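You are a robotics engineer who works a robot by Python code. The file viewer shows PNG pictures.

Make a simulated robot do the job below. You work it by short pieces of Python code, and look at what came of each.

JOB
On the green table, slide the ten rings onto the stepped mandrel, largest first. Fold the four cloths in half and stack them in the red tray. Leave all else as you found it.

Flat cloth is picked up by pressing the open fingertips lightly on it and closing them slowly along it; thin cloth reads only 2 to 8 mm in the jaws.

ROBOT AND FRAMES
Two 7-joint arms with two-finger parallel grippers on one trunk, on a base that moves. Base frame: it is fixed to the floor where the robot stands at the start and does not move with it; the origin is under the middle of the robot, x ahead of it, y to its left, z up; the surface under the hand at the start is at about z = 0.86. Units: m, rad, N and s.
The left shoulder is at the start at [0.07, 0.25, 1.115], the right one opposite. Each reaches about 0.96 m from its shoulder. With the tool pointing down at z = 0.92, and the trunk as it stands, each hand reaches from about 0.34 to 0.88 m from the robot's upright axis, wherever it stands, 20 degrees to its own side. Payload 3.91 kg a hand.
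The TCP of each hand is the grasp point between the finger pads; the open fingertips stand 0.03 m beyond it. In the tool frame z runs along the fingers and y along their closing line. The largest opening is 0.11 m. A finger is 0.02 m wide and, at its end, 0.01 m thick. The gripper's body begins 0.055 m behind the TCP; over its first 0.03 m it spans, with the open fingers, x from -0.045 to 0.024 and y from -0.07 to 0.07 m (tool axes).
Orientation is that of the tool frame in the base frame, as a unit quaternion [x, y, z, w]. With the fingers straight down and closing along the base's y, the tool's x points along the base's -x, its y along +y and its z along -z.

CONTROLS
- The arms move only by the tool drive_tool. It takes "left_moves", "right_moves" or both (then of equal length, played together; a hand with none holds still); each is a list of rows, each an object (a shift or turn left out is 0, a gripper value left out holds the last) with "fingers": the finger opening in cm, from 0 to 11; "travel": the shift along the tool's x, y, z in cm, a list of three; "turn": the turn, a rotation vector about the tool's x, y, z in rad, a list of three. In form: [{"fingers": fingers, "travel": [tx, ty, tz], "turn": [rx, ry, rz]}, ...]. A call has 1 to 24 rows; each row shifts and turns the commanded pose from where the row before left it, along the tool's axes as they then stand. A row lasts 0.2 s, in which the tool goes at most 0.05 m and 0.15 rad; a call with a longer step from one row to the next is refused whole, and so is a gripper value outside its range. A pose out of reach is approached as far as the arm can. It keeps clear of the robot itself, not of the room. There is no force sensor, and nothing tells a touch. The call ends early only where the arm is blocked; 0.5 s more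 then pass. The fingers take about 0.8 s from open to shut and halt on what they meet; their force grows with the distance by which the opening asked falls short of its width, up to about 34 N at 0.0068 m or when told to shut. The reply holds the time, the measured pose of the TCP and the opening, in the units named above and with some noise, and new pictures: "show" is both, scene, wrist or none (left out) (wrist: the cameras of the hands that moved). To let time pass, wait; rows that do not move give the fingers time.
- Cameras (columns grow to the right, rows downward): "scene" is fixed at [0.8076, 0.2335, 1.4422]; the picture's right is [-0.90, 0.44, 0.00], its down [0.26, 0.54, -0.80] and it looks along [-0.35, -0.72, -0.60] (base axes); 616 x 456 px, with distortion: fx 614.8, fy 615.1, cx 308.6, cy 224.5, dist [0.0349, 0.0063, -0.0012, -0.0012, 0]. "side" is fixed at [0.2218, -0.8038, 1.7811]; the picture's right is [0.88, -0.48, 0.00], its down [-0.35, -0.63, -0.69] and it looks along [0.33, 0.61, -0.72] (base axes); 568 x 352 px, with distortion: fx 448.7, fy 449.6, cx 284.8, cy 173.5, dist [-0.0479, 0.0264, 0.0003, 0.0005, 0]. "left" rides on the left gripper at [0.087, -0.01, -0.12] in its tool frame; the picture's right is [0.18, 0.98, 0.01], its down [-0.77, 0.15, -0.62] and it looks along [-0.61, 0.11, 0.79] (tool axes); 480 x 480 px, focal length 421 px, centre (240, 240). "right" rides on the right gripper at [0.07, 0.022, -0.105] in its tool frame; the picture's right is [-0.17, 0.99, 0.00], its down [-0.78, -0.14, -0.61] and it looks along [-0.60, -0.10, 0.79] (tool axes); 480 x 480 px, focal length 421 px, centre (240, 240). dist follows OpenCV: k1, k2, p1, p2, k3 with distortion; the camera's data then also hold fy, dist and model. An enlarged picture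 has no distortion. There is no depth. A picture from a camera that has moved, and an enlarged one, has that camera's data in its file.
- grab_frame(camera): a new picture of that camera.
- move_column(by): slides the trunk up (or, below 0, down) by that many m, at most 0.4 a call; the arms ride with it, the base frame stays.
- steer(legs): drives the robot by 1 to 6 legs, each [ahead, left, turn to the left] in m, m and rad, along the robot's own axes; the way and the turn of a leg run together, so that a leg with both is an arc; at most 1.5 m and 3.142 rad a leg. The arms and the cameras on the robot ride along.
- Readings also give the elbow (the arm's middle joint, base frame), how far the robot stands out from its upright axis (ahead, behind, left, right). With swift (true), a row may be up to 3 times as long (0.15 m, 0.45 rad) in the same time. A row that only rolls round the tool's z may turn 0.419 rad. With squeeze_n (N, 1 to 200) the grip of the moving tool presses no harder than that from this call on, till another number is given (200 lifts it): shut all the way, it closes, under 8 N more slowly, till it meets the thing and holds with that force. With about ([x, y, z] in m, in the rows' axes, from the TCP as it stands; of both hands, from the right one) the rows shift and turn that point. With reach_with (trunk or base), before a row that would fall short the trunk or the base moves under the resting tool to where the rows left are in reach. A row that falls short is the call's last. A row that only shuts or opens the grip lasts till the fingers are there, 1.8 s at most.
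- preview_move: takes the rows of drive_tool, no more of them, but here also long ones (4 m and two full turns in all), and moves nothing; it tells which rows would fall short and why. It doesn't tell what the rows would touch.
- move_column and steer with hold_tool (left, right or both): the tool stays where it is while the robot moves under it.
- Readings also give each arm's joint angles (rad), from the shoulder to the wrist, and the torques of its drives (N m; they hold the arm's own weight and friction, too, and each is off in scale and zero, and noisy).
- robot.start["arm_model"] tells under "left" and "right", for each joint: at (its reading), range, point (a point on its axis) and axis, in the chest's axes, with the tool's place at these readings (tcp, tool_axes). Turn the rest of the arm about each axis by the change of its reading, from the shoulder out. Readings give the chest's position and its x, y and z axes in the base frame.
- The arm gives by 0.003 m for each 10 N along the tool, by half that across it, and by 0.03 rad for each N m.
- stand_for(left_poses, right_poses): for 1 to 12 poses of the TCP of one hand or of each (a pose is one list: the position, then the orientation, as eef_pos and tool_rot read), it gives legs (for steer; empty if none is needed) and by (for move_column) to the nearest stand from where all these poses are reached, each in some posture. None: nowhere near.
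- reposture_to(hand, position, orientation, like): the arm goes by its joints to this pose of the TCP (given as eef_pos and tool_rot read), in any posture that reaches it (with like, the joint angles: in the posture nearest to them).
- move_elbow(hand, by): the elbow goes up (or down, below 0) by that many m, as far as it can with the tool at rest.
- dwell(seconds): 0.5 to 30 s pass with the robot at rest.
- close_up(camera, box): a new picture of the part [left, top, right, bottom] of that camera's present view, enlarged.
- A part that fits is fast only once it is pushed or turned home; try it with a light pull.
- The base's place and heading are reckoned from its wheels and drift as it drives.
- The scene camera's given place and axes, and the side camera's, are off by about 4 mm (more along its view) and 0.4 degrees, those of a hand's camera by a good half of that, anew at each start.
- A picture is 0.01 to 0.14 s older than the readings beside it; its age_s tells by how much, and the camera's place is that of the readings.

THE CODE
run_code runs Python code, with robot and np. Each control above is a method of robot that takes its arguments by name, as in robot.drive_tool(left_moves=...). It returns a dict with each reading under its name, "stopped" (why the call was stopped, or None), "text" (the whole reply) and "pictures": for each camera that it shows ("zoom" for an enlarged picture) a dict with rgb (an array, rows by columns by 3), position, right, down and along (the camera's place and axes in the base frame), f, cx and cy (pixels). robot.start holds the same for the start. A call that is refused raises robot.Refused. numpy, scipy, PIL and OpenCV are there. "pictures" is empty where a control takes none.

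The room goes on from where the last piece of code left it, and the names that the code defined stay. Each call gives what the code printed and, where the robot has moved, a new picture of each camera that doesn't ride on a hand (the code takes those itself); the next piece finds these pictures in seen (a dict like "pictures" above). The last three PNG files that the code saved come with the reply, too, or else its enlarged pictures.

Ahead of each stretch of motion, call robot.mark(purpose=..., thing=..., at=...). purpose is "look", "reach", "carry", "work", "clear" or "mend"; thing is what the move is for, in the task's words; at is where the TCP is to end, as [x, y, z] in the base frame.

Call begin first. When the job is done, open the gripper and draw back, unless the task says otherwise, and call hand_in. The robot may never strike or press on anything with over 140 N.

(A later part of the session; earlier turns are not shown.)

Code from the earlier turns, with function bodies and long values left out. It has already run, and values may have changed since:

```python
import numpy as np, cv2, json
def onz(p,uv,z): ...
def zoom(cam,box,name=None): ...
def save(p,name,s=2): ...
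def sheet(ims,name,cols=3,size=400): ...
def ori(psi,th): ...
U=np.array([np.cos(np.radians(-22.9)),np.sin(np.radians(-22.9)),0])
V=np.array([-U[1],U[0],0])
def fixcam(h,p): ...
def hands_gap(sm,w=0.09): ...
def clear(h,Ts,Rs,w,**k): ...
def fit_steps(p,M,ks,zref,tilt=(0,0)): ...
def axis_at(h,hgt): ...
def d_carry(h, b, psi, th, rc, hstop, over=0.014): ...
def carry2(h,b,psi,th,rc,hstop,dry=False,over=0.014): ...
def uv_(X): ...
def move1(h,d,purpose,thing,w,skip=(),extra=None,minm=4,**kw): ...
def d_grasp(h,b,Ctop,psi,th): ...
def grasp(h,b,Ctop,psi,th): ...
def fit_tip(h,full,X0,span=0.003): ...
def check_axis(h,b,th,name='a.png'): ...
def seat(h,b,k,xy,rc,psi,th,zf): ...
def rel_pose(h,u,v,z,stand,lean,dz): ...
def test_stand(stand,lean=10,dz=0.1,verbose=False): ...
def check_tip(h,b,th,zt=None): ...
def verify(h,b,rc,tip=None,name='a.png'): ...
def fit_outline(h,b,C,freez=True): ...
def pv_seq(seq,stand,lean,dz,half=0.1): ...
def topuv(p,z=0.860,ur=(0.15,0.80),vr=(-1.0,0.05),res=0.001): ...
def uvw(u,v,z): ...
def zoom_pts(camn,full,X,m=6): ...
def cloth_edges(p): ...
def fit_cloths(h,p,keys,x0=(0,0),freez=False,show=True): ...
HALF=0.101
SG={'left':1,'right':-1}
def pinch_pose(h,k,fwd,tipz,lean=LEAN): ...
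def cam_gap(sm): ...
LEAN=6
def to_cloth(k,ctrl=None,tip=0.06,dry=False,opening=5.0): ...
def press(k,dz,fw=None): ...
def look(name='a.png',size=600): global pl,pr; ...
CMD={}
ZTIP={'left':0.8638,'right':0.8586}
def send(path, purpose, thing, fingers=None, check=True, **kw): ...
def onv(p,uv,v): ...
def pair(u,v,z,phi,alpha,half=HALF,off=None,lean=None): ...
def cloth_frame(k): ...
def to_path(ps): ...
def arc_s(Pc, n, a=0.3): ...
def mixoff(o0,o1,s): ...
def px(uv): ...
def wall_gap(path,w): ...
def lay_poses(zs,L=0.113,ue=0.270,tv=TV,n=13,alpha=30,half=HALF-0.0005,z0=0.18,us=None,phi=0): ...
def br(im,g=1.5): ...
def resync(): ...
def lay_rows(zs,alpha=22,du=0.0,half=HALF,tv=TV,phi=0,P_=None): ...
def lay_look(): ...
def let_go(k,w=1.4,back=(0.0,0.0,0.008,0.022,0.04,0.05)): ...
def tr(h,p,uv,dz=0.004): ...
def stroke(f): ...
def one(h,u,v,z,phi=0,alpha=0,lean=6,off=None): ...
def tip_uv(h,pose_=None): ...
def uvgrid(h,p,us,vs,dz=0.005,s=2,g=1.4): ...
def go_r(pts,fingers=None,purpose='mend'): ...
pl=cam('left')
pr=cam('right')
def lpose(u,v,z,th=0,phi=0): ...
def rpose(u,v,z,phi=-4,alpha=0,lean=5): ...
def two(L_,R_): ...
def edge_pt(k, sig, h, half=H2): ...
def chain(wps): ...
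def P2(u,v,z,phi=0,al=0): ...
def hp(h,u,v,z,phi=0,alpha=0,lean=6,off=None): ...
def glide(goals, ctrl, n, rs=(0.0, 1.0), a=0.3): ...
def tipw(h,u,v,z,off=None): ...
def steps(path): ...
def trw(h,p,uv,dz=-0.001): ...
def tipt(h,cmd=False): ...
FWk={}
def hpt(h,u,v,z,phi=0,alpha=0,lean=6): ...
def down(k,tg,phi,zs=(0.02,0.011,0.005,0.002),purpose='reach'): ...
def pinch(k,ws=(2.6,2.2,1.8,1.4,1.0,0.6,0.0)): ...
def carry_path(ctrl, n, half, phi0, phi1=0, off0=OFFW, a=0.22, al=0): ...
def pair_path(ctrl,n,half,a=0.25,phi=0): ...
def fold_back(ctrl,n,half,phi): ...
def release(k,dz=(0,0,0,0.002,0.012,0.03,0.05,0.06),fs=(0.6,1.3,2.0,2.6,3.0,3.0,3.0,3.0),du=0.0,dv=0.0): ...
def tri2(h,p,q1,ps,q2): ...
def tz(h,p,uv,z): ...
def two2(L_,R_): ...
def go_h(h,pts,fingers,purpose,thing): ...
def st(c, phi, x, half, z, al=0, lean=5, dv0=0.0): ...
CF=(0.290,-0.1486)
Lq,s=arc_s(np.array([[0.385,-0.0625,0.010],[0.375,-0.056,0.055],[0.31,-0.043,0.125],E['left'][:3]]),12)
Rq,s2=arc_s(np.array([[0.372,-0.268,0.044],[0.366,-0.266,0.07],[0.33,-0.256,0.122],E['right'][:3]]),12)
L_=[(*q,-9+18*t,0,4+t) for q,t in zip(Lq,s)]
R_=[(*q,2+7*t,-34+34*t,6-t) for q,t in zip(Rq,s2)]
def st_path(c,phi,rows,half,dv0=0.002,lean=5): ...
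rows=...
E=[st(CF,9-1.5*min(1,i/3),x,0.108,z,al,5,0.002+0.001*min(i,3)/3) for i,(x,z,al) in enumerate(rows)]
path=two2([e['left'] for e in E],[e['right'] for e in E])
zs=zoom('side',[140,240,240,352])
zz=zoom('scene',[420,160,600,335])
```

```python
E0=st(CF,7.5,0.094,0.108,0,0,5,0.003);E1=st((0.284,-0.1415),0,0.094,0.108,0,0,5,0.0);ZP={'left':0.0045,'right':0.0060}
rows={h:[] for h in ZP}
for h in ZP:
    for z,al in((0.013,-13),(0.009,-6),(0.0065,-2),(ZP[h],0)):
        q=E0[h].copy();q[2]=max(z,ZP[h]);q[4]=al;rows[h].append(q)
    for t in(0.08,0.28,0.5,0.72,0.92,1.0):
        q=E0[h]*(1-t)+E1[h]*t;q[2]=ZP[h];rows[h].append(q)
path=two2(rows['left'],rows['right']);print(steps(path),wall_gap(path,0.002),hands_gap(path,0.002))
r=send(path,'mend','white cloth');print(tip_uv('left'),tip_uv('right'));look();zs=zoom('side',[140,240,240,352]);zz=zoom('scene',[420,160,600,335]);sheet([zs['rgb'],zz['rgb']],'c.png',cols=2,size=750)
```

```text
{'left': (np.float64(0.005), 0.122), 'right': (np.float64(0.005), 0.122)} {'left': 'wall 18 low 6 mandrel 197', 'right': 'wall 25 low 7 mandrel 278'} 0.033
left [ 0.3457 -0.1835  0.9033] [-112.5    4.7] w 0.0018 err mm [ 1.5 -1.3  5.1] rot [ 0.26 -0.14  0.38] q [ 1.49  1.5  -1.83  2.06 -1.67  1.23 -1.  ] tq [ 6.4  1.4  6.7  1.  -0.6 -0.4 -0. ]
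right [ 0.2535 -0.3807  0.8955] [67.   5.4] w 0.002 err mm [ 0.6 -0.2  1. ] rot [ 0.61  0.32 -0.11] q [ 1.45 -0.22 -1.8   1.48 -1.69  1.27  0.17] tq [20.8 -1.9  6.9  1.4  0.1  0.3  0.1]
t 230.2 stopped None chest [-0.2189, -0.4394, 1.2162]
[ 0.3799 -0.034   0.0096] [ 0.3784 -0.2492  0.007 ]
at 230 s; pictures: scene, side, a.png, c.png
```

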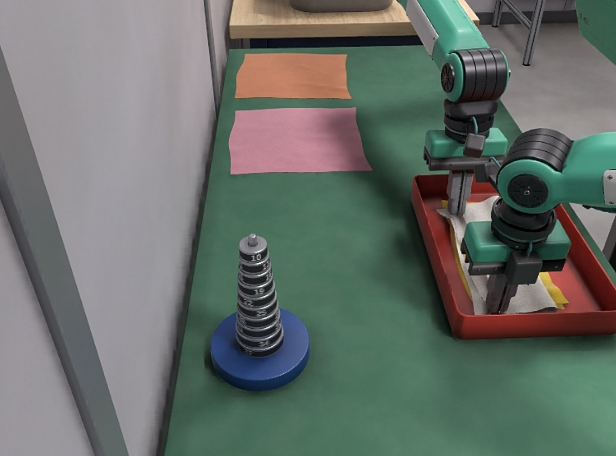

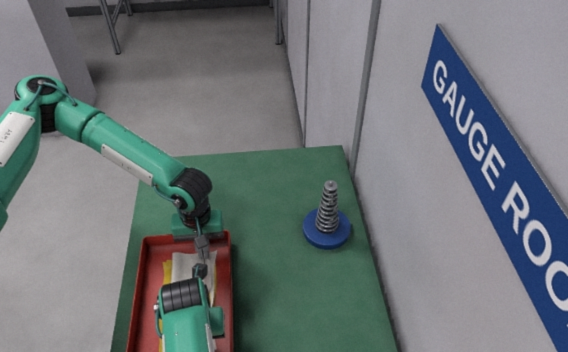

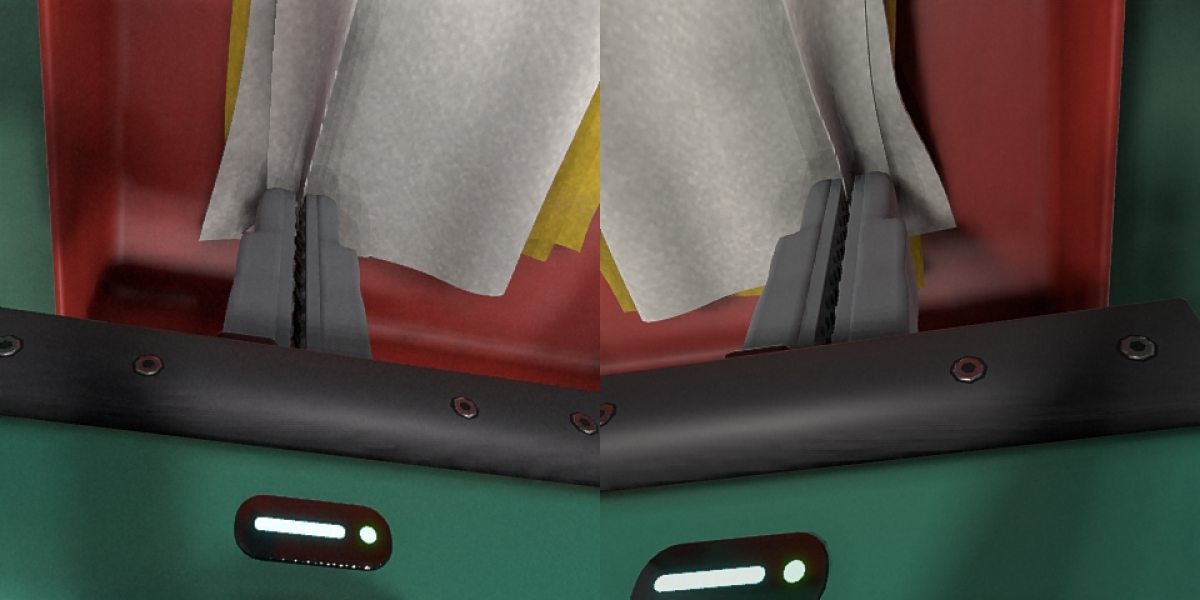

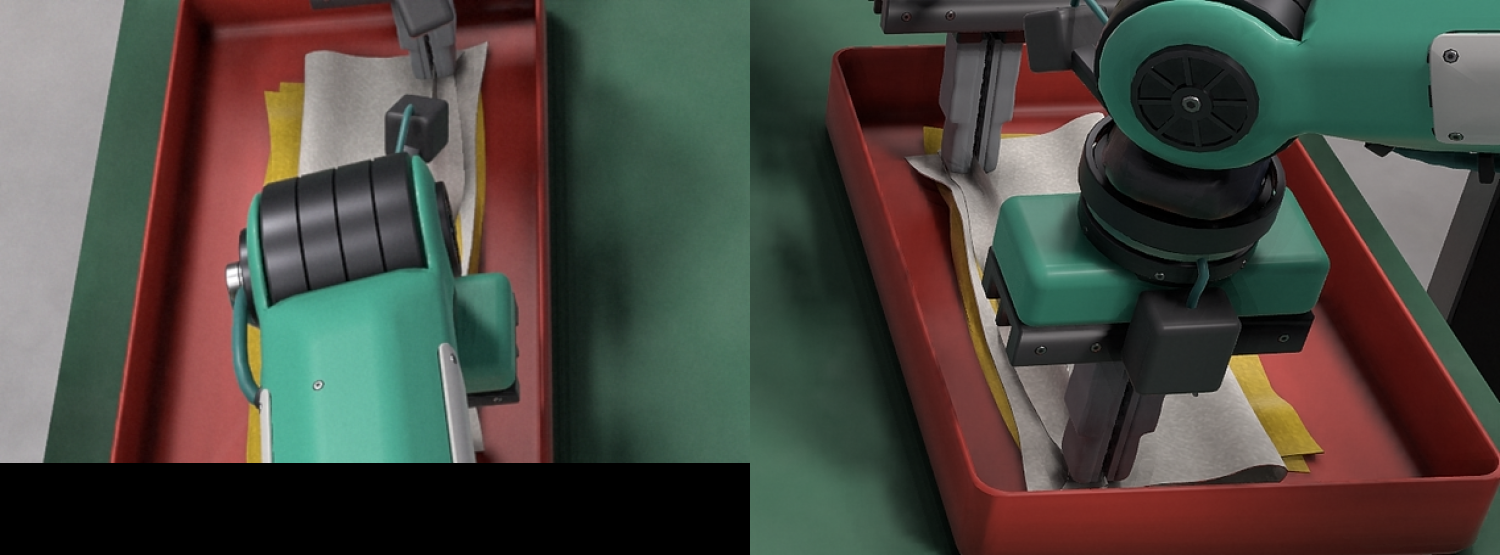

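```python
ws=[0,0.6,1.05,1.5,1.95,1.95];ZP={'left':0.0078,'right':0.0062}
rows={h:[] for h in ZP}
for h in ZP:
    for w in ws:
        q=E1[h].copy();q[0]+=max(w-0.2,0)/200;q[2]=ZP[h];rows[h].append(q)
path=two2(rows['left'],rows['right']);print(wall_gap(path,0.02))
r=send(path,'mend','white cloth',fingers=ws);print(tip_uv('left'),tip_uv('right'));look();zs=zoom('side',[140,240,240,352]);zz=zoom('scene',[420,160,600,335]);sheet([zs['rgb'],zz['rgb']],'c.png',cols=2,size=750)
```

```text
{'left': 'wall 28 low 9 mandrel 189', 'right': 'wall 28 low 7 mandrel 286'}
left [ 0.3533 -0.1866  0.9021] [-112.5    4.9] w 0.0198 err mm [ 1.  -1.   0.6] rot [ 0.1  -0.11  0.38] q [ 1.48  1.48 -1.83  2.04 -1.66  1.22 -1.01] tq [10.4  2.6 10.   1.8 -0.3 -0.   0. ]
right [ 0.2609 -0.3835  0.8948] [67.   5.2] w 0.0189 err mm [-0.   0.4  0.1] rot [ 0.26  0.22 -0.12] q [ 1.45 -0.22 -1.8   1.46 -1.68  1.27  0.15] tq [22.1 -1.7  6.9  1.  -0.3  0.1 -0. ]
t 231.5 stopped None chest [-0.2175, -0.4393, 1.216]
[ 0.3881 -0.034   0.0084] [ 0.3864 -0.2491  0.0063]
at 232 s; pictures: scene, side, a.png, c.png
```

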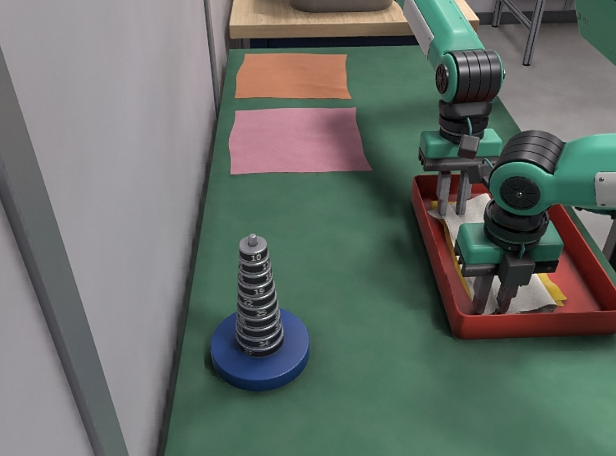

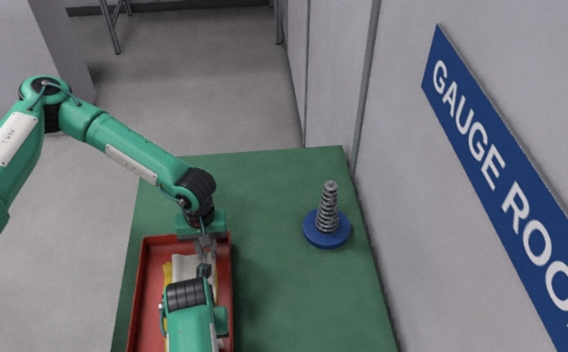

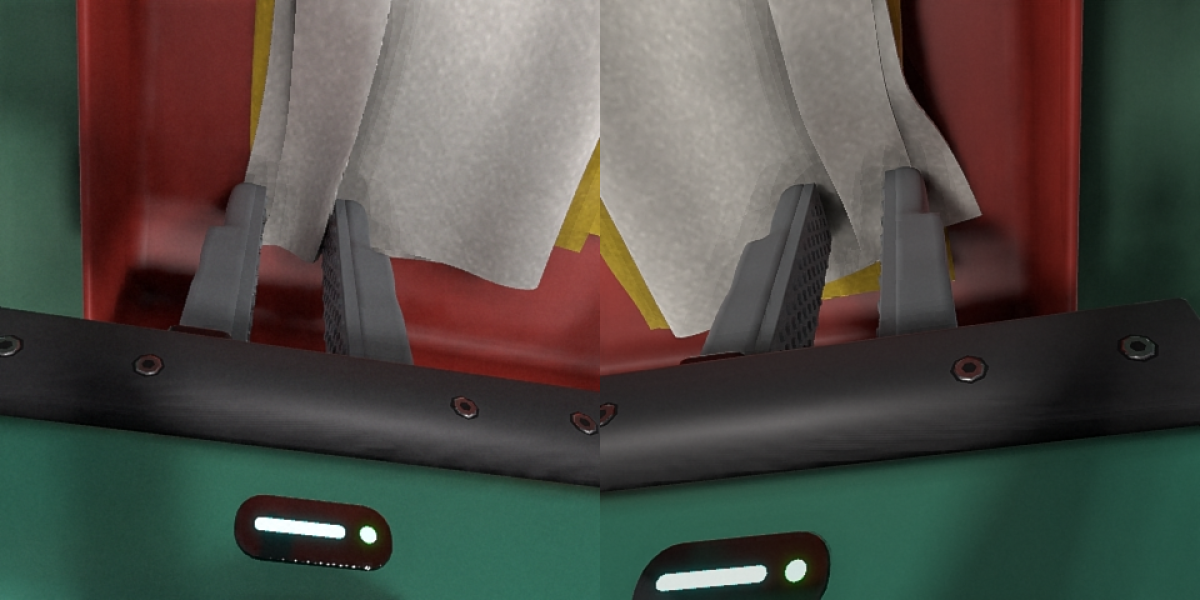

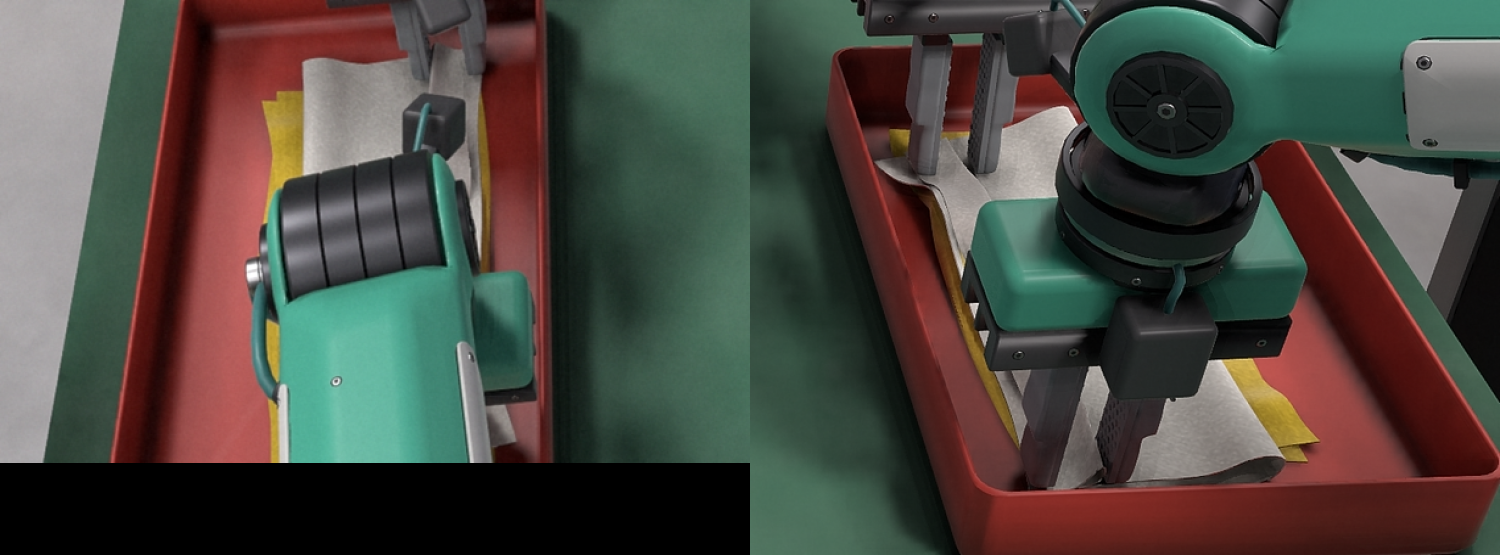

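```python
L_=[(0.385,0.0105,1.95),(0.380,0.0105,2.3),(0.379,0.007,2.3),(0.379,0.0045,2.3),(0.379,0.0045,2.3),(0.3805,0.0045,2.7),(0.382,0.0045,3.1),(0.3835,0.0045,3.5),(0.3835,0.0045,3.5)]
R_=[(0.3868,0.0055,1.95),(0.385,0.0052,1.95),(0.381,0.0052,1.95),(0.377,0.0052,1.95),(0.374,0.0052,1.95),(0.373,0.0052,2.3),(0.373,0.0052,2.65),(0.373,0.0052,3.0),(0.373,0.0052,3.0)]
path=two2([(u,-0.0335,z,0,0,5) for u,z,w in L_],[(u,-0.2495,z,0,0,5) for u,z,w in R_]);print(wall_gap(path,0.035))
r=send(path,'mend','white cloth',fingers={'left':[q[2] for q in L_],'right':[q[2] for q in R_]});print(tip_uv('left'),tip_uv('right'));look();zs=zoom('side',[140,240,240,352]);zz=zoom('scene',[420,160,600,335]);sheet([zs['rgb'],zz['rgb']],'c.png',cols=2,size=750)
```

```text
{'left': 'wall 22 low 6 mandrel 190', 'right': 'wall 21 low 6 mandrel 286'}
left [ 0.3497 -0.1853  0.8987] [-112.5    5.1] w 0.035 err mm [ 0.4 -1.   0.5] rot [-0.15 -0.14  0.38] q [ 1.47  1.49 -1.83  2.04 -1.67  1.21 -1.01] tq [10.6  2.3 10.   1.8 -0.2 -0.1  0.1]
right [ 0.2489 -0.378   0.8948] [66.9  5. ] w 0.0299 err mm [0.6 0.6 1.1] rot [ 0.1   0.26 -0.18] q [ 1.45 -0.23 -1.8   1.49 -1.69  1.27  0.18] tq [21.7 -2.2  7.3  0.8 -0.2 -0.   0.1]
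t 233.4 stopped None chest [-0.2177, -0.4392, 1.216]
[ 0.3844 -0.0343  0.005 ] [ 0.3732 -0.2487  0.0063]
at 233 s; pictures: scene, side, a.png, c.png
```

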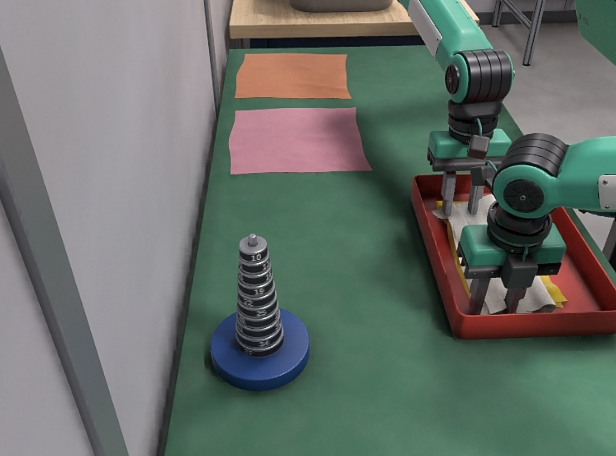

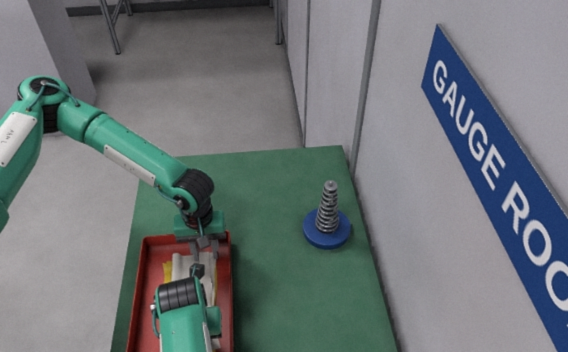

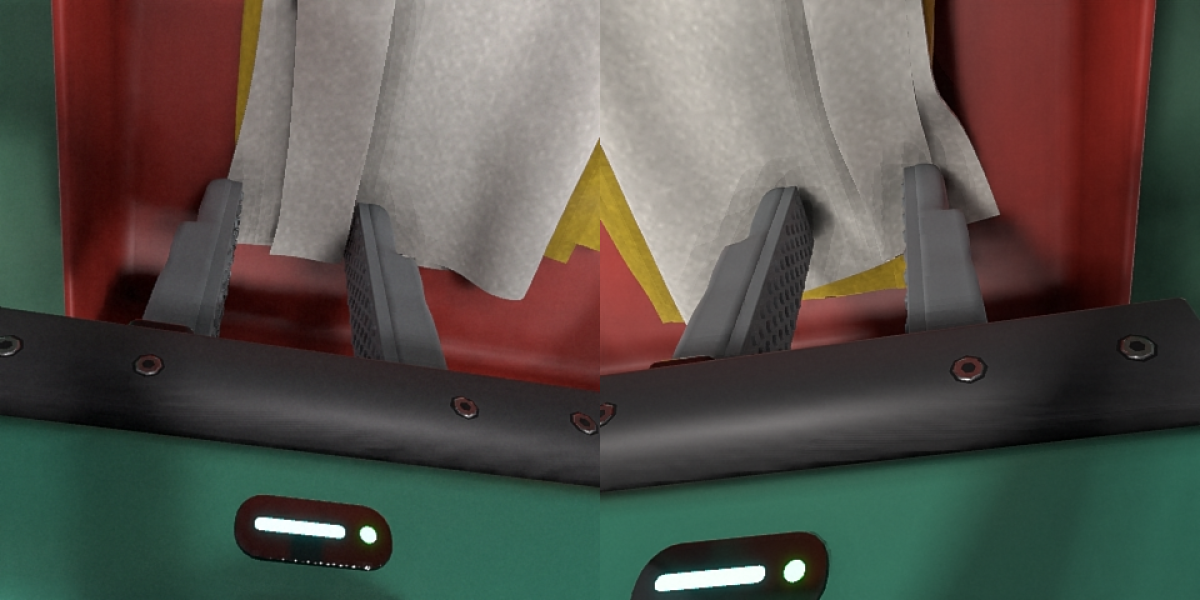

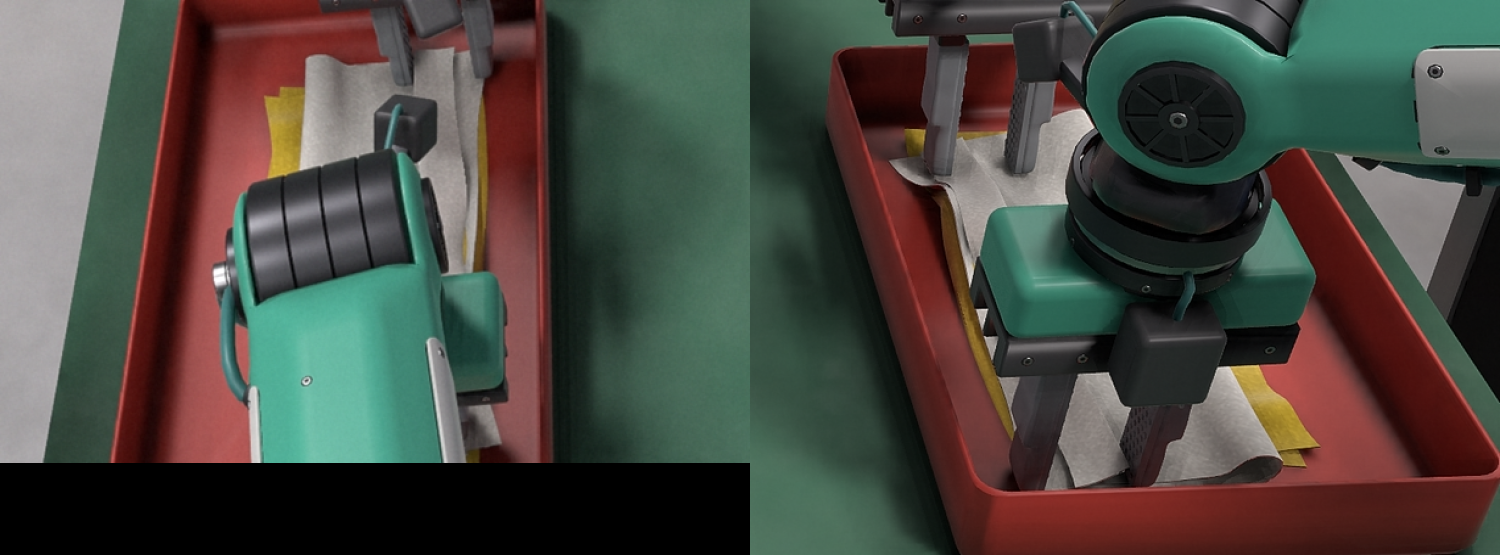

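```python
a=fixcam('left',zoom('left',[140,60,360,280]));c=zoom('scene',[460,272,530,324]);b=fixcam('right',zoom('right',[120,40,340,260]));d=zoom('scene',[425,180,495,232])
sheet([a['rgb'],c['rgb'],b['rgb'],d['rgb']],'a.png',cols=2,size=600)
```

```text
at 233 s; pictures: a.png
```

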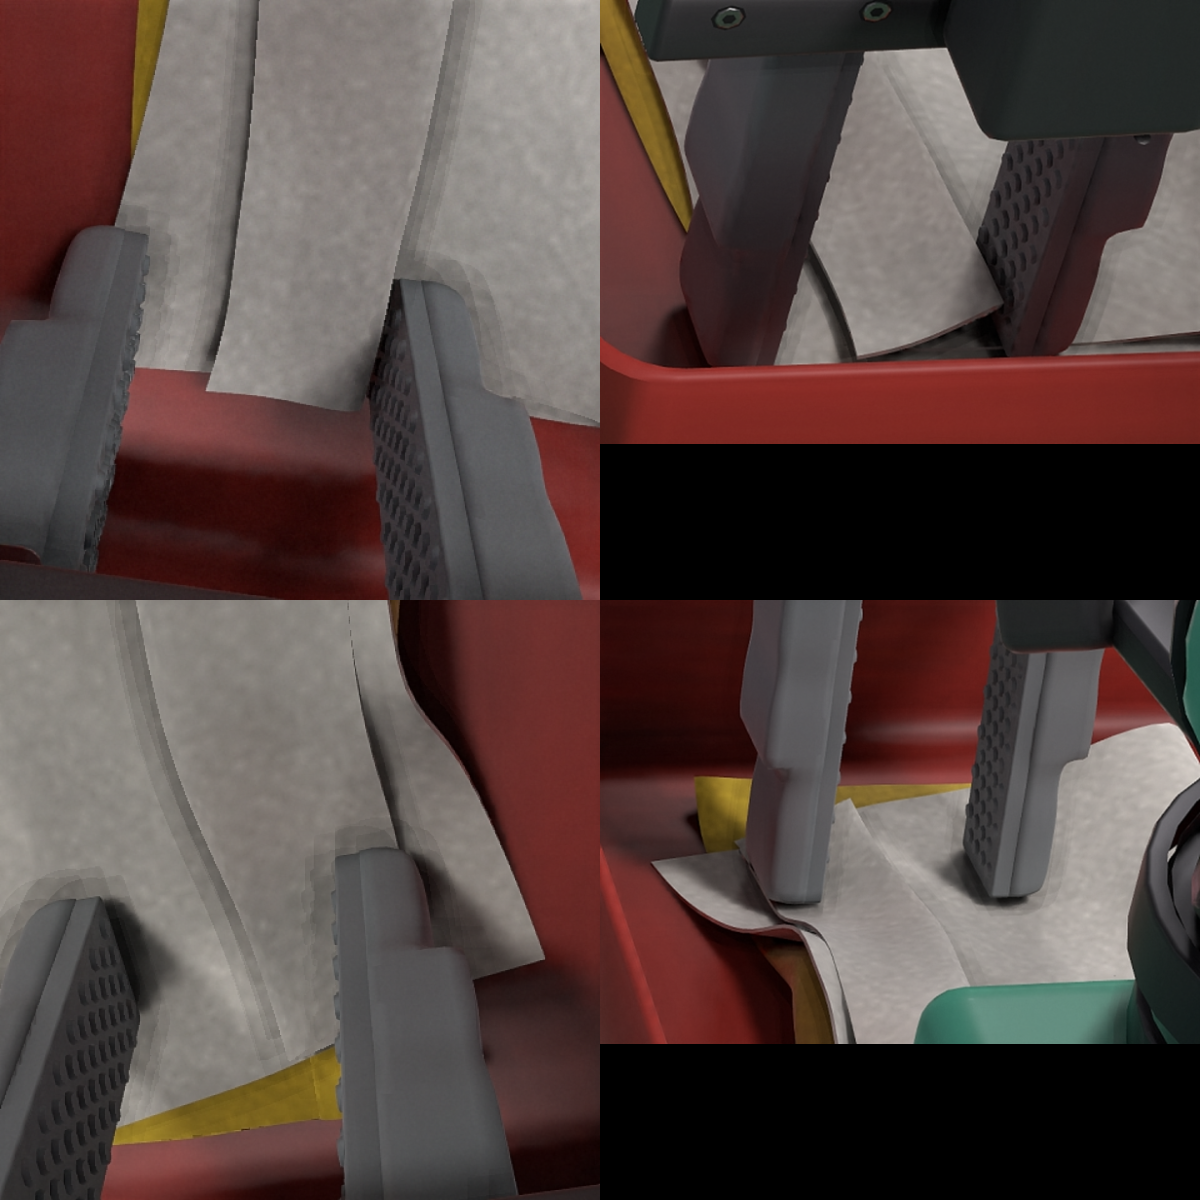

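```python
L_=[(0.3835,0.010,3.5,0),(0.381,0.0135,2.9,-1),(0.377,0.0135,2.2,-2),(0.3742,0.012,1.7,-2),(0.3742,0.008,1.7,-2),(0.3742,0.0048,1.7,-2),(0.3742,0.0048,1.7,-2),(0.376,0.0048,2.05,-2),(0.3777,0.0048,2.4,-2),(0.3795,0.005,2.75,-2),(0.3812,0.005,3.1,-2),(0.3812,0.005,3.1,-2)]
R_=[(0.373,0.0052,3.0,0)]*5+[(0.373,0.0055,3.0,-1),(0.373,0.0058,3.0,-2),(0.3745,0.0058,3.3,-2),(0.376,0.0058,3.6,-2),(0.3775,0.0059,3.9,-2),(0.379,0.006,4.2,-2),(0.379,0.006,4.2,-2)]
path=two2([(u,-0.0335,z,0,al,5) for u,z,w,al in L_],[(u,-0.2495,z,0,al,5) for u,z,w,al in R_]);print(wall_gap(path,0.042))
r=send(path,'mend','white cloth',fingers={'left':[q[2] for q in L_],'right':[q[2] for q in R_]});print(tip_uv('left'),tip_uv('right'))
a=fixcam('left',zoom('left',[120,0,400,280]));c=zoom('scene',[460,272,530,324]);b=fixcam('right',zoom('right',[90,0,370,280]));d=zoom('scene',[425,180,495,232])
sheet([a['rgb'],b['rgb'],c['rgb'],d['rgb']],'a.png',cols=2,size=600)
```

```text
{'left': 'wall 20 low 5 mandrel 192', 'right': 'wall 26 low 6 mandrel 297'}
left [ 0.347  -0.1837  0.8992] [-112.5    4.9] w 0.0308 err mm [ 0.8 -0.7  0.5] rot [ 0.1  -0.01  0.37] q [ 1.46  1.51 -1.82  2.07 -1.7   1.18 -1.  ] tq [10.   2.2  9.9  2.  -0.4 -0.   0.1]
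right [ 0.2521 -0.3799  0.8942] [67.1  5.2] w 0.042 err mm [-0.7  0.6 -0.3] rot [ 0.36  0.37 -0.04] q [ 1.46 -0.23 -1.81  1.5  -1.72  1.26  0.2 ] tq [22.1 -2.   7.3  0.7 -0.4  0.1  0. ]
t 236.0 stopped None chest [-0.2177, -0.4391, 1.216]
[ 0.3822 -0.0338  0.0055] [ 0.3779 -0.2491  0.0057]
at 236 s; pictures: scene, side, a.png
```

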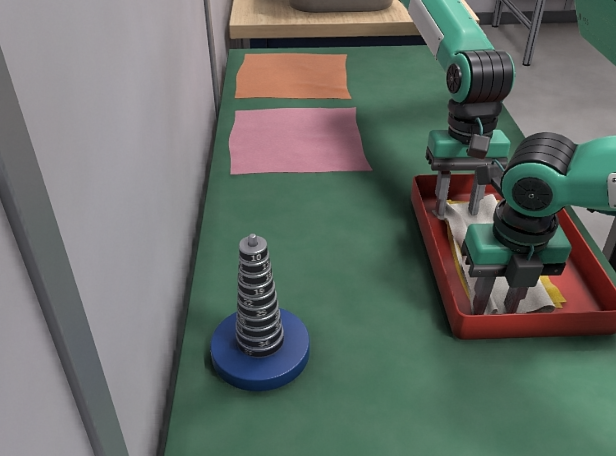

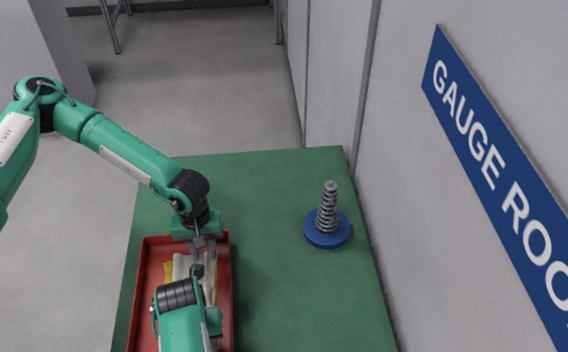

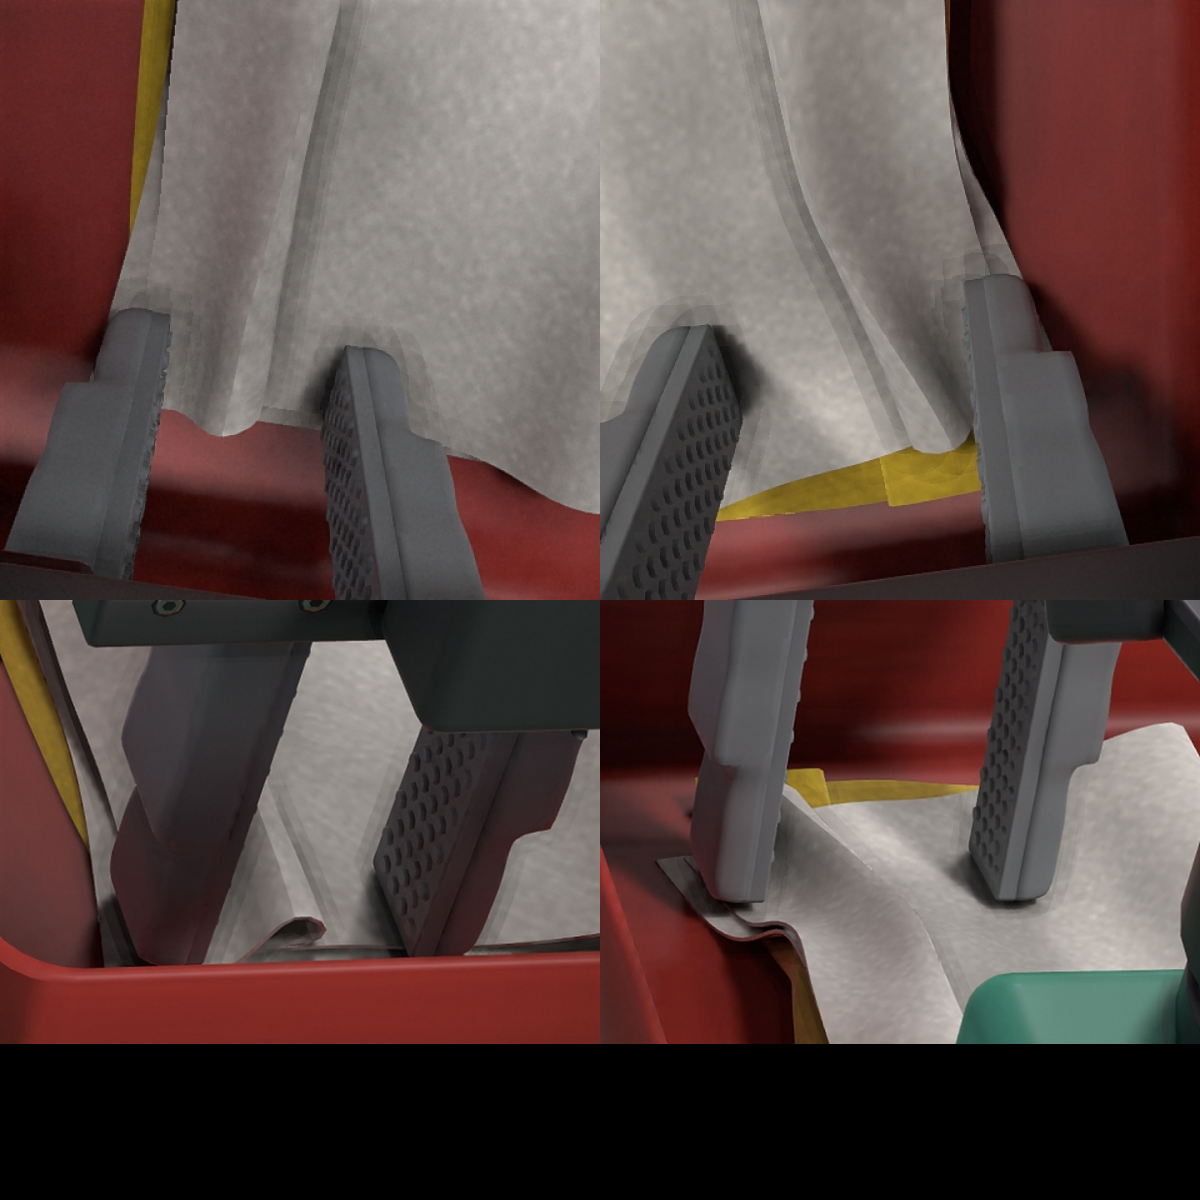

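```python
dz=(0.005,0.018,0.04,0.062,0.08,0.088)
path={h:([CMD[h][0]+[0,0,z]+(V*(-0.01)+U*0.02)*(z/dz[-1])**2 for z in dz],[CMD[h][1]]*len(dz)) for h in('left','right')}
print(wall_gap(path,0.042))
r=send(path,'clear','white cloth');look();zs=zoom('side',[140,240,240,352]);zz=zoom('scene',[420,160,600,335]);sheet([zs['rgb'],zz['rgb']],'c.png',cols=2,size=750)
```

```text
{'left': 'wall 23 low 10 mandrel 179', 'right': 'wall 26 low 11 mandrel 292'}
left [ 0.3619 -0.201   0.9866] [-112.4    4.9] w 0.0308 err mm [ 1.1 -1.  -0.1] rot [ 0.11 -0.01  0.46] q [ 1.56  1.5  -1.67  2.09 -1.58  1.4  -0.98] tq [10.8  1.4 10.1  1.4 -0.4 -0.2  0.1]
right [ 0.268  -0.3971  0.9813] [67.1  5.2] w 0.0418 err mm [ 0.6  0.4 -1.2] rot [ 0.2  -0.01  0.04] q [ 1.58 -0.18 -1.69  1.54 -1.61  1.36  0.16] tq [24.7 -1.1  9.   0.3 -0.1  0.1 -0. ]
t 237.7 stopped None chest [-0.217, -0.4393, 1.216]
at 238 s; pictures: scene, side, a.png, c.png
```

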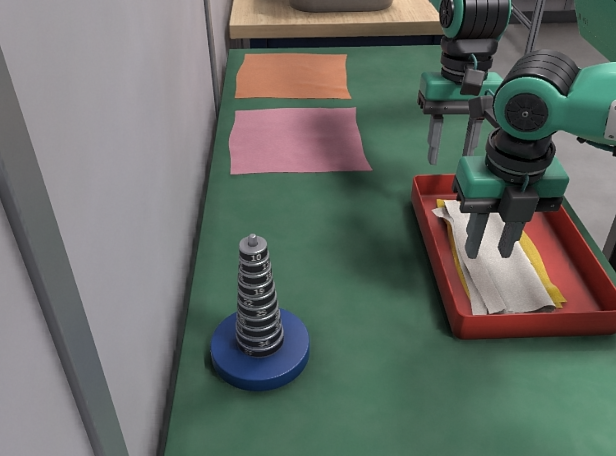

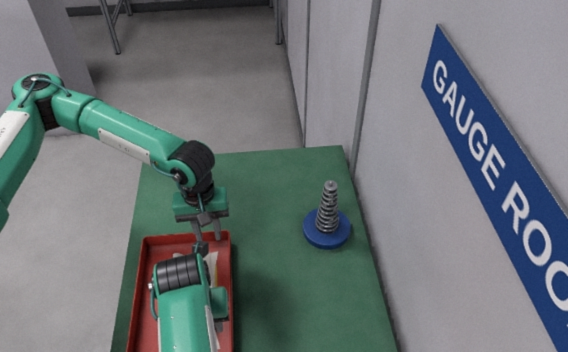

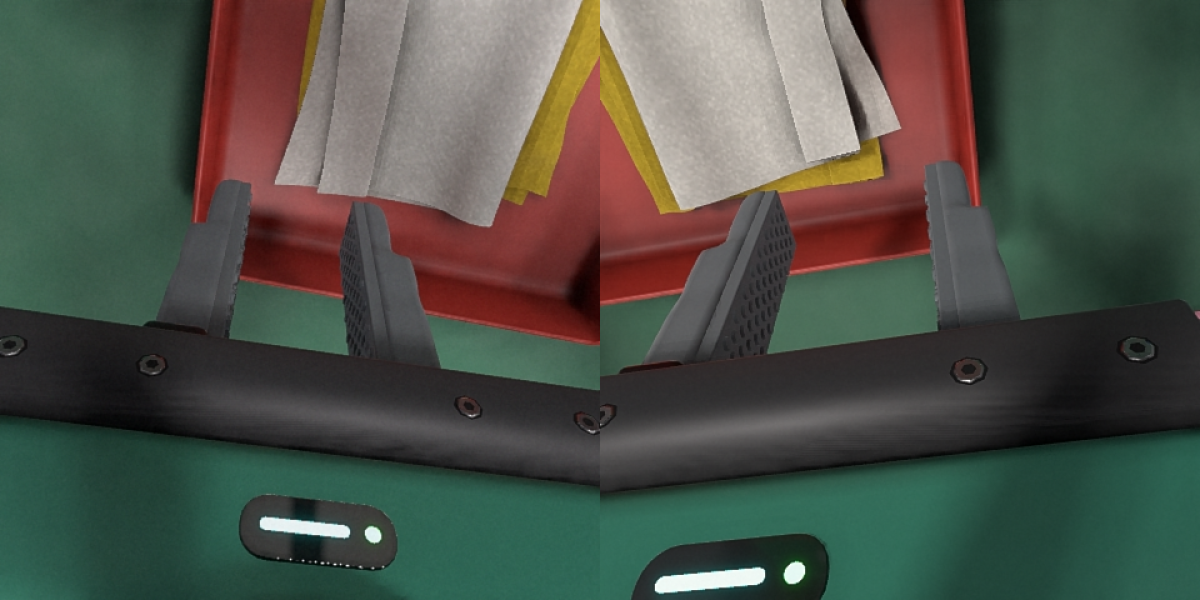

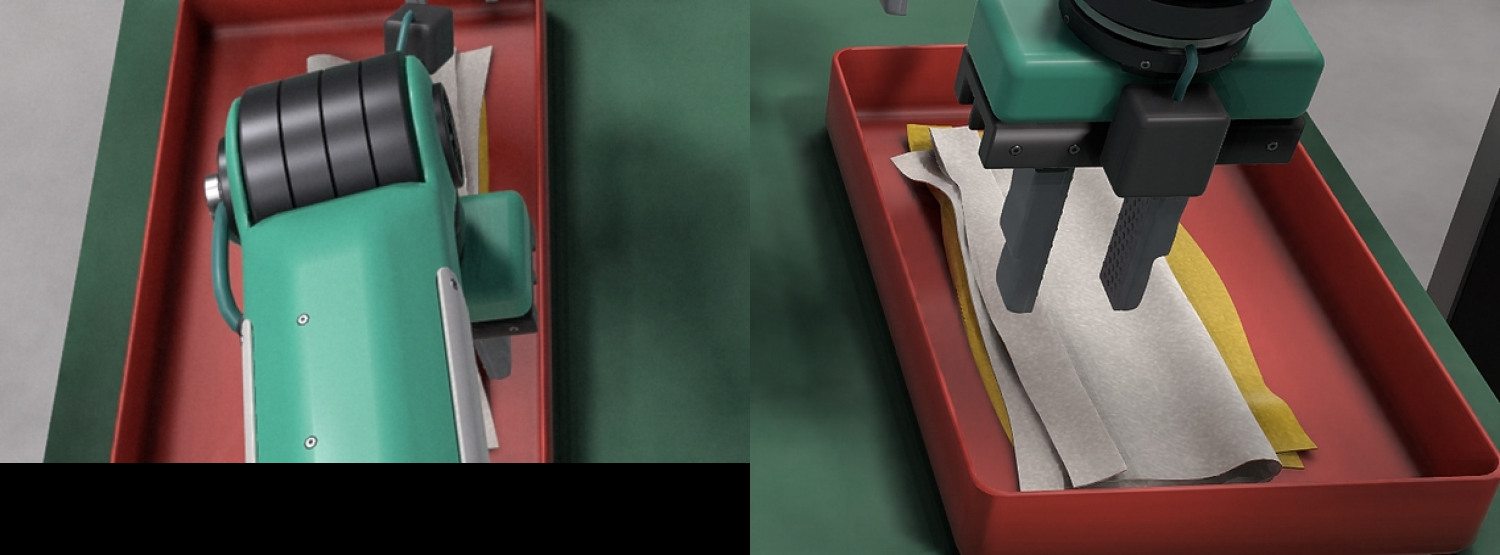

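```python
print('L',tr('left',pl,[(275,184),(317,193),(490,226),(545,196)],0.01),'R',tr('right',pr,[(300,129),(260,150),(80,209),(62,213),(283,176)],0.01))
OFFP={'left':np.array([0.0105,-0.004]),'right':np.array([0.005,0.001])}
u0,v0,PH=cloth_frame('pink');G=pair(u0,v0,0.09,PH,0,HALF,OFFP)
ct={'left':[tipw('left',0.46,-0.12,0.11),tipw('left',0.61,-0.38,0.13)],'right':[tipw('right',0.46,-0.335,0.11),tipw('right',0.61,-0.582,0.13)]}
path=glide(G,ct,15);print(steps(path),wall_gap(path,0.04),hands_gap(path,0.04),cam_gap(path).min())
r=send(path,'reach','pink cloth',fingers={'left':[3.1]*15,'right':[4.2,3.8,3.4]+[3.1]*12});look()
ims=[]
for h,p in(('left',pl),('right',pr)):
    FWk[h],x,im=fit_cloths(h,p,['pink','orange'],OFFP[h]);ims.append(im)
sheet(ims,'a.png',cols=2,size=700)
```

```text
L [[0.4122, -0.0231], [0.3916, -0.0226], [0.3046, -0.0227], [0.2851, -0.0426]] R [[0.413, -0.2599], [0.3942, -0.2657], [0.3064, -0.2775], [0.2974, -0.2779], [0.4018, -0.279]]
{'left': (np.float64(0.039), 0.003), 'right': (np.float64(0.038), 0.003)} {'left': 'wall 51 low 91 mandrel 157', 'right': 'wall 52 low 91 mandrel 292'} 0.024 0.066
left [ 0.4186 -0.6296  0.982 ] [-112.4    5.7] w 0.0308 err mm [ 2.7 -1.3 -1.6] rot [ 0.24 -0.32  0.08] q [ 1.58  0.41 -1.71  1.42 -1.49  1.35 -0.57] tq [27.9  1.2 11.1  0.4 -0.3 -0.1  0.1]
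right [ 0.3348 -0.814   0.9754] [67.5  6. ] w 0.0308 err mm [ 1.5  0.  -3. ] rot [ 0.06  0.11 -0.02] q [ 1.55  0.54 -1.68  1.49 -1.52  1.36 -0.63] tq [28.  -0.9  8.4  1.2 -0.  -0.1  0.1]
t 241.8 stopped None chest [-0.2166, -0.4429, 1.2199]
left ['pink', 'orange'] offset mm [ 8.9 -4.5] turn deg -0.44 dz mm 0.0 n 217 med 0.30
right ['pink', 'orange'] offset mm [4.4 1.8] turn deg -0.34 dz mm 0.0 n 621 med 0.46
at 242 s; pictures: scene, side, a.png
```

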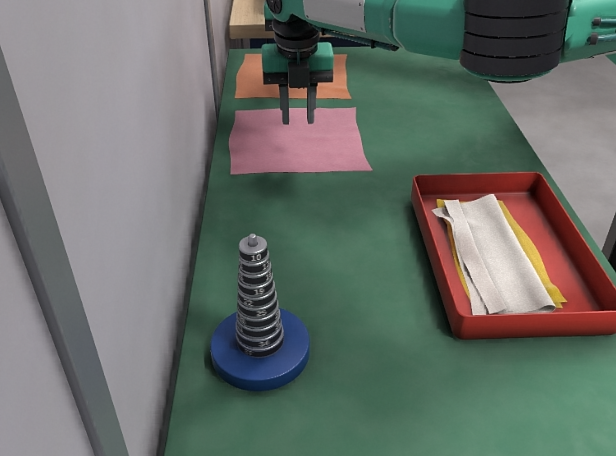

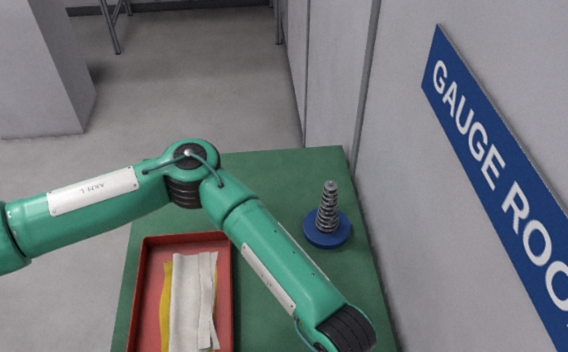

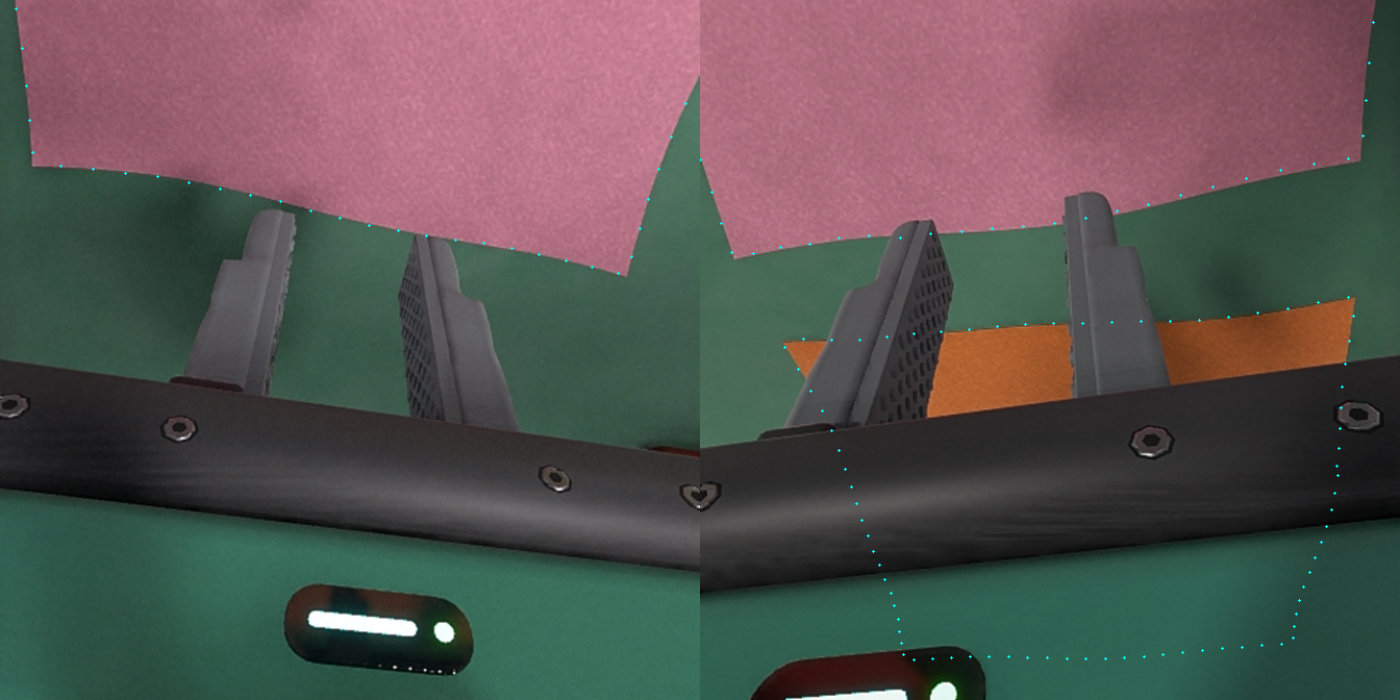

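```python
tg={}
for h,p in(('left',pl),('right',pr)):
    f2,x,im=fit_cloths(h,p,['pink','orange'] if h=='right' else ['pink'],OFFP[h],freez=True)
    T,psi=pinch_pose(h,'pink',FWk[h],0.86);tip=uv_(T+0.03*ori(psi,LEAN)[:,2])[0];err=tipt(h)-tipt(h,1)
    cs={'left':[(32,166),(628,276)],'right':[(35,259),(661,160)]}[h];q=uv_(onz(p,np.array(cs)*480/700,ZTIP[h]-0.001))
    print(h,'pinch',tip.round(4),'psi',round(psi,1),'corners',q.round(4).tolist(),'mid',q.mean(0).round(4),'len',np.linalg.norm(q[0]-q[1]).round(4),'err',err)
    tg[h]=(tip,err)
```

```text
left ['pink'] offset mm [10.4 -4.8] turn deg -0.36 dz mm 0.9 n 217 med 0.26
left pinch [ 0.6279 -0.4211] psi -112.9 corners [[0.7539, -0.3965], [0.4998, -0.3956]] mid [ 0.6268 -0.396 ] len 0.2541 err [ 3.1e-03  1.0e-04 -1.7e-03]
right ['pink', 'orange'] offset mm [4.4 1.7] turn deg -0.34 dz mm -0.3 n 621 med 0.46
right pinch [ 0.6234 -0.6157] psi 67.2 corners [[0.4984, -0.6391], [0.7473, -0.6387]] mid [ 0.6228 -0.6389] len 0.2489 err [ 0.0013  0.0006 -0.003 ]
at 242 s; pictures: none, as the robot has not moved
```

```python
r=down('pink',{'left':(0.6246,-0.4205,0.0),'right':(0.622,-0.616,0.0003)},0.1,zs=(0.08,0.058,0.036,0.019,0.009,0.004,0.0015));look()
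```

```text
left [ 0.4149 -0.6281  0.8945] [-112.4    5.8] w 0.0308 err mm [ 1.9 -0.6  0.9] rot [ 0.08 -0.29  0.45] q [ 1.46  0.39 -1.76  1.38 -1.58  1.24 -0.58] tq [24.7  0.2  9.4  0.9 -0.5 -0.2  0.1]
right [ 0.3325 -0.8114  0.8861] [67.2  6.1] w 0.0308 err mm [ 0.4  1.  -2.6] rot [0.12 0.03 0.02] q [ 1.43  0.51 -1.72  1.44 -1.6   1.25 -0.64] tq [27.7 -0.9  8.1  0.7 -0.   0.1 -0. ]
t 243.7 stopped None chest [-0.2172, -0.4429, 1.22]
{'left': ([0.6268, -0.4202, 0.0009], 'give 0.9'), 'right': ([0.622, -0.6149, -0.0023], 'give -2.6')}
at 244 s; pictures: scene, side, a.png
```

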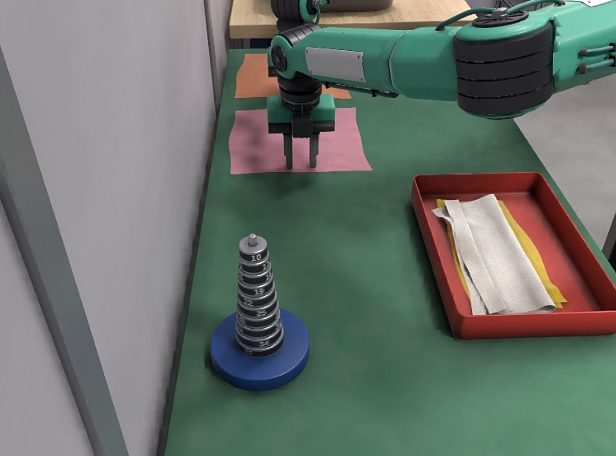

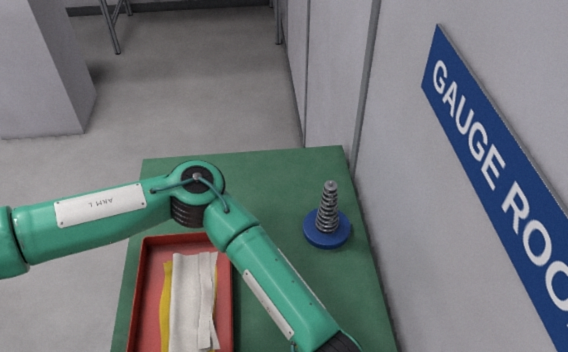

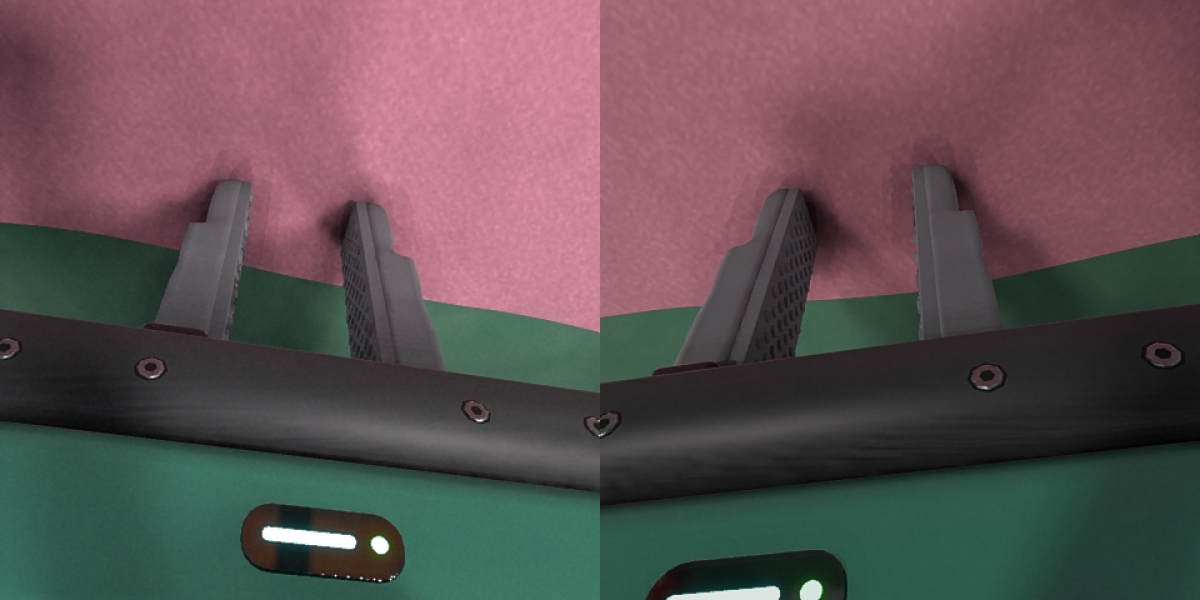

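```python
p=hpt('right',0.6222,-0.616,-0.002,0.1);r=send({'right':([p[0]],[p[1]])},'reach','pink cloth');g=(tipt('right')[2]+0.002)*1e3+2.9;print('compression',g)
if 1.8<g<3.4:
    r=pinch('pink',(2.7,2.3,1.9,1.5,1.1,0.6,0.0))
look();zz=zoom('scene',[220,95,385,185]);save(zz['rgb'],'c.png',1.8)
```

```text
left [ 0.4149 -0.6281  0.8945] [-112.4    5.7] w 0.0308  q [ 1.46  0.39 -1.76  1.38 -1.58  1.24 -0.58] tq [25.6  0.4  9.1  0.7 -0.4 -0.1  0. ]
right [ 0.3326 -0.8113  0.8859] [67.2  6.1] w 0.0308 err mm [ 0.4  1.2 -0.5] rot [0.12 0.03 0.02] q [ 1.43  0.51 -1.72  1.44 -1.6   1.25 -0.64] tq [24.6 -1.1  6.6  0.6 -0.1 -0.2 -0. ]
t 244.0 stopped None chest [-0.2174, -0.4427, 1.22]
compression 2.4
left [ 0.415  -0.6281  0.8945] [-112.4    5.6] w 0.0  q [ 1.46  0.39 -1.76  1.37 -1.58  1.24 -0.58] tq [26.1  0.4  9.2  1.1 -0.3 -0.1 -0. ]
right [ 0.3332 -0.8117  0.886 ] [67.   6.3] w 0.0018  q [ 1.43  0.51 -1.72  1.43 -1.6   1.25 -0.64] tq [25.4 -1.   6.1  0.8 -0.1  0.1  0.2]
t 247.0 stopped None chest [-0.2178, -0.4422, 1.22]
at 247 s; pictures: scene, side, a.png, c.png
```

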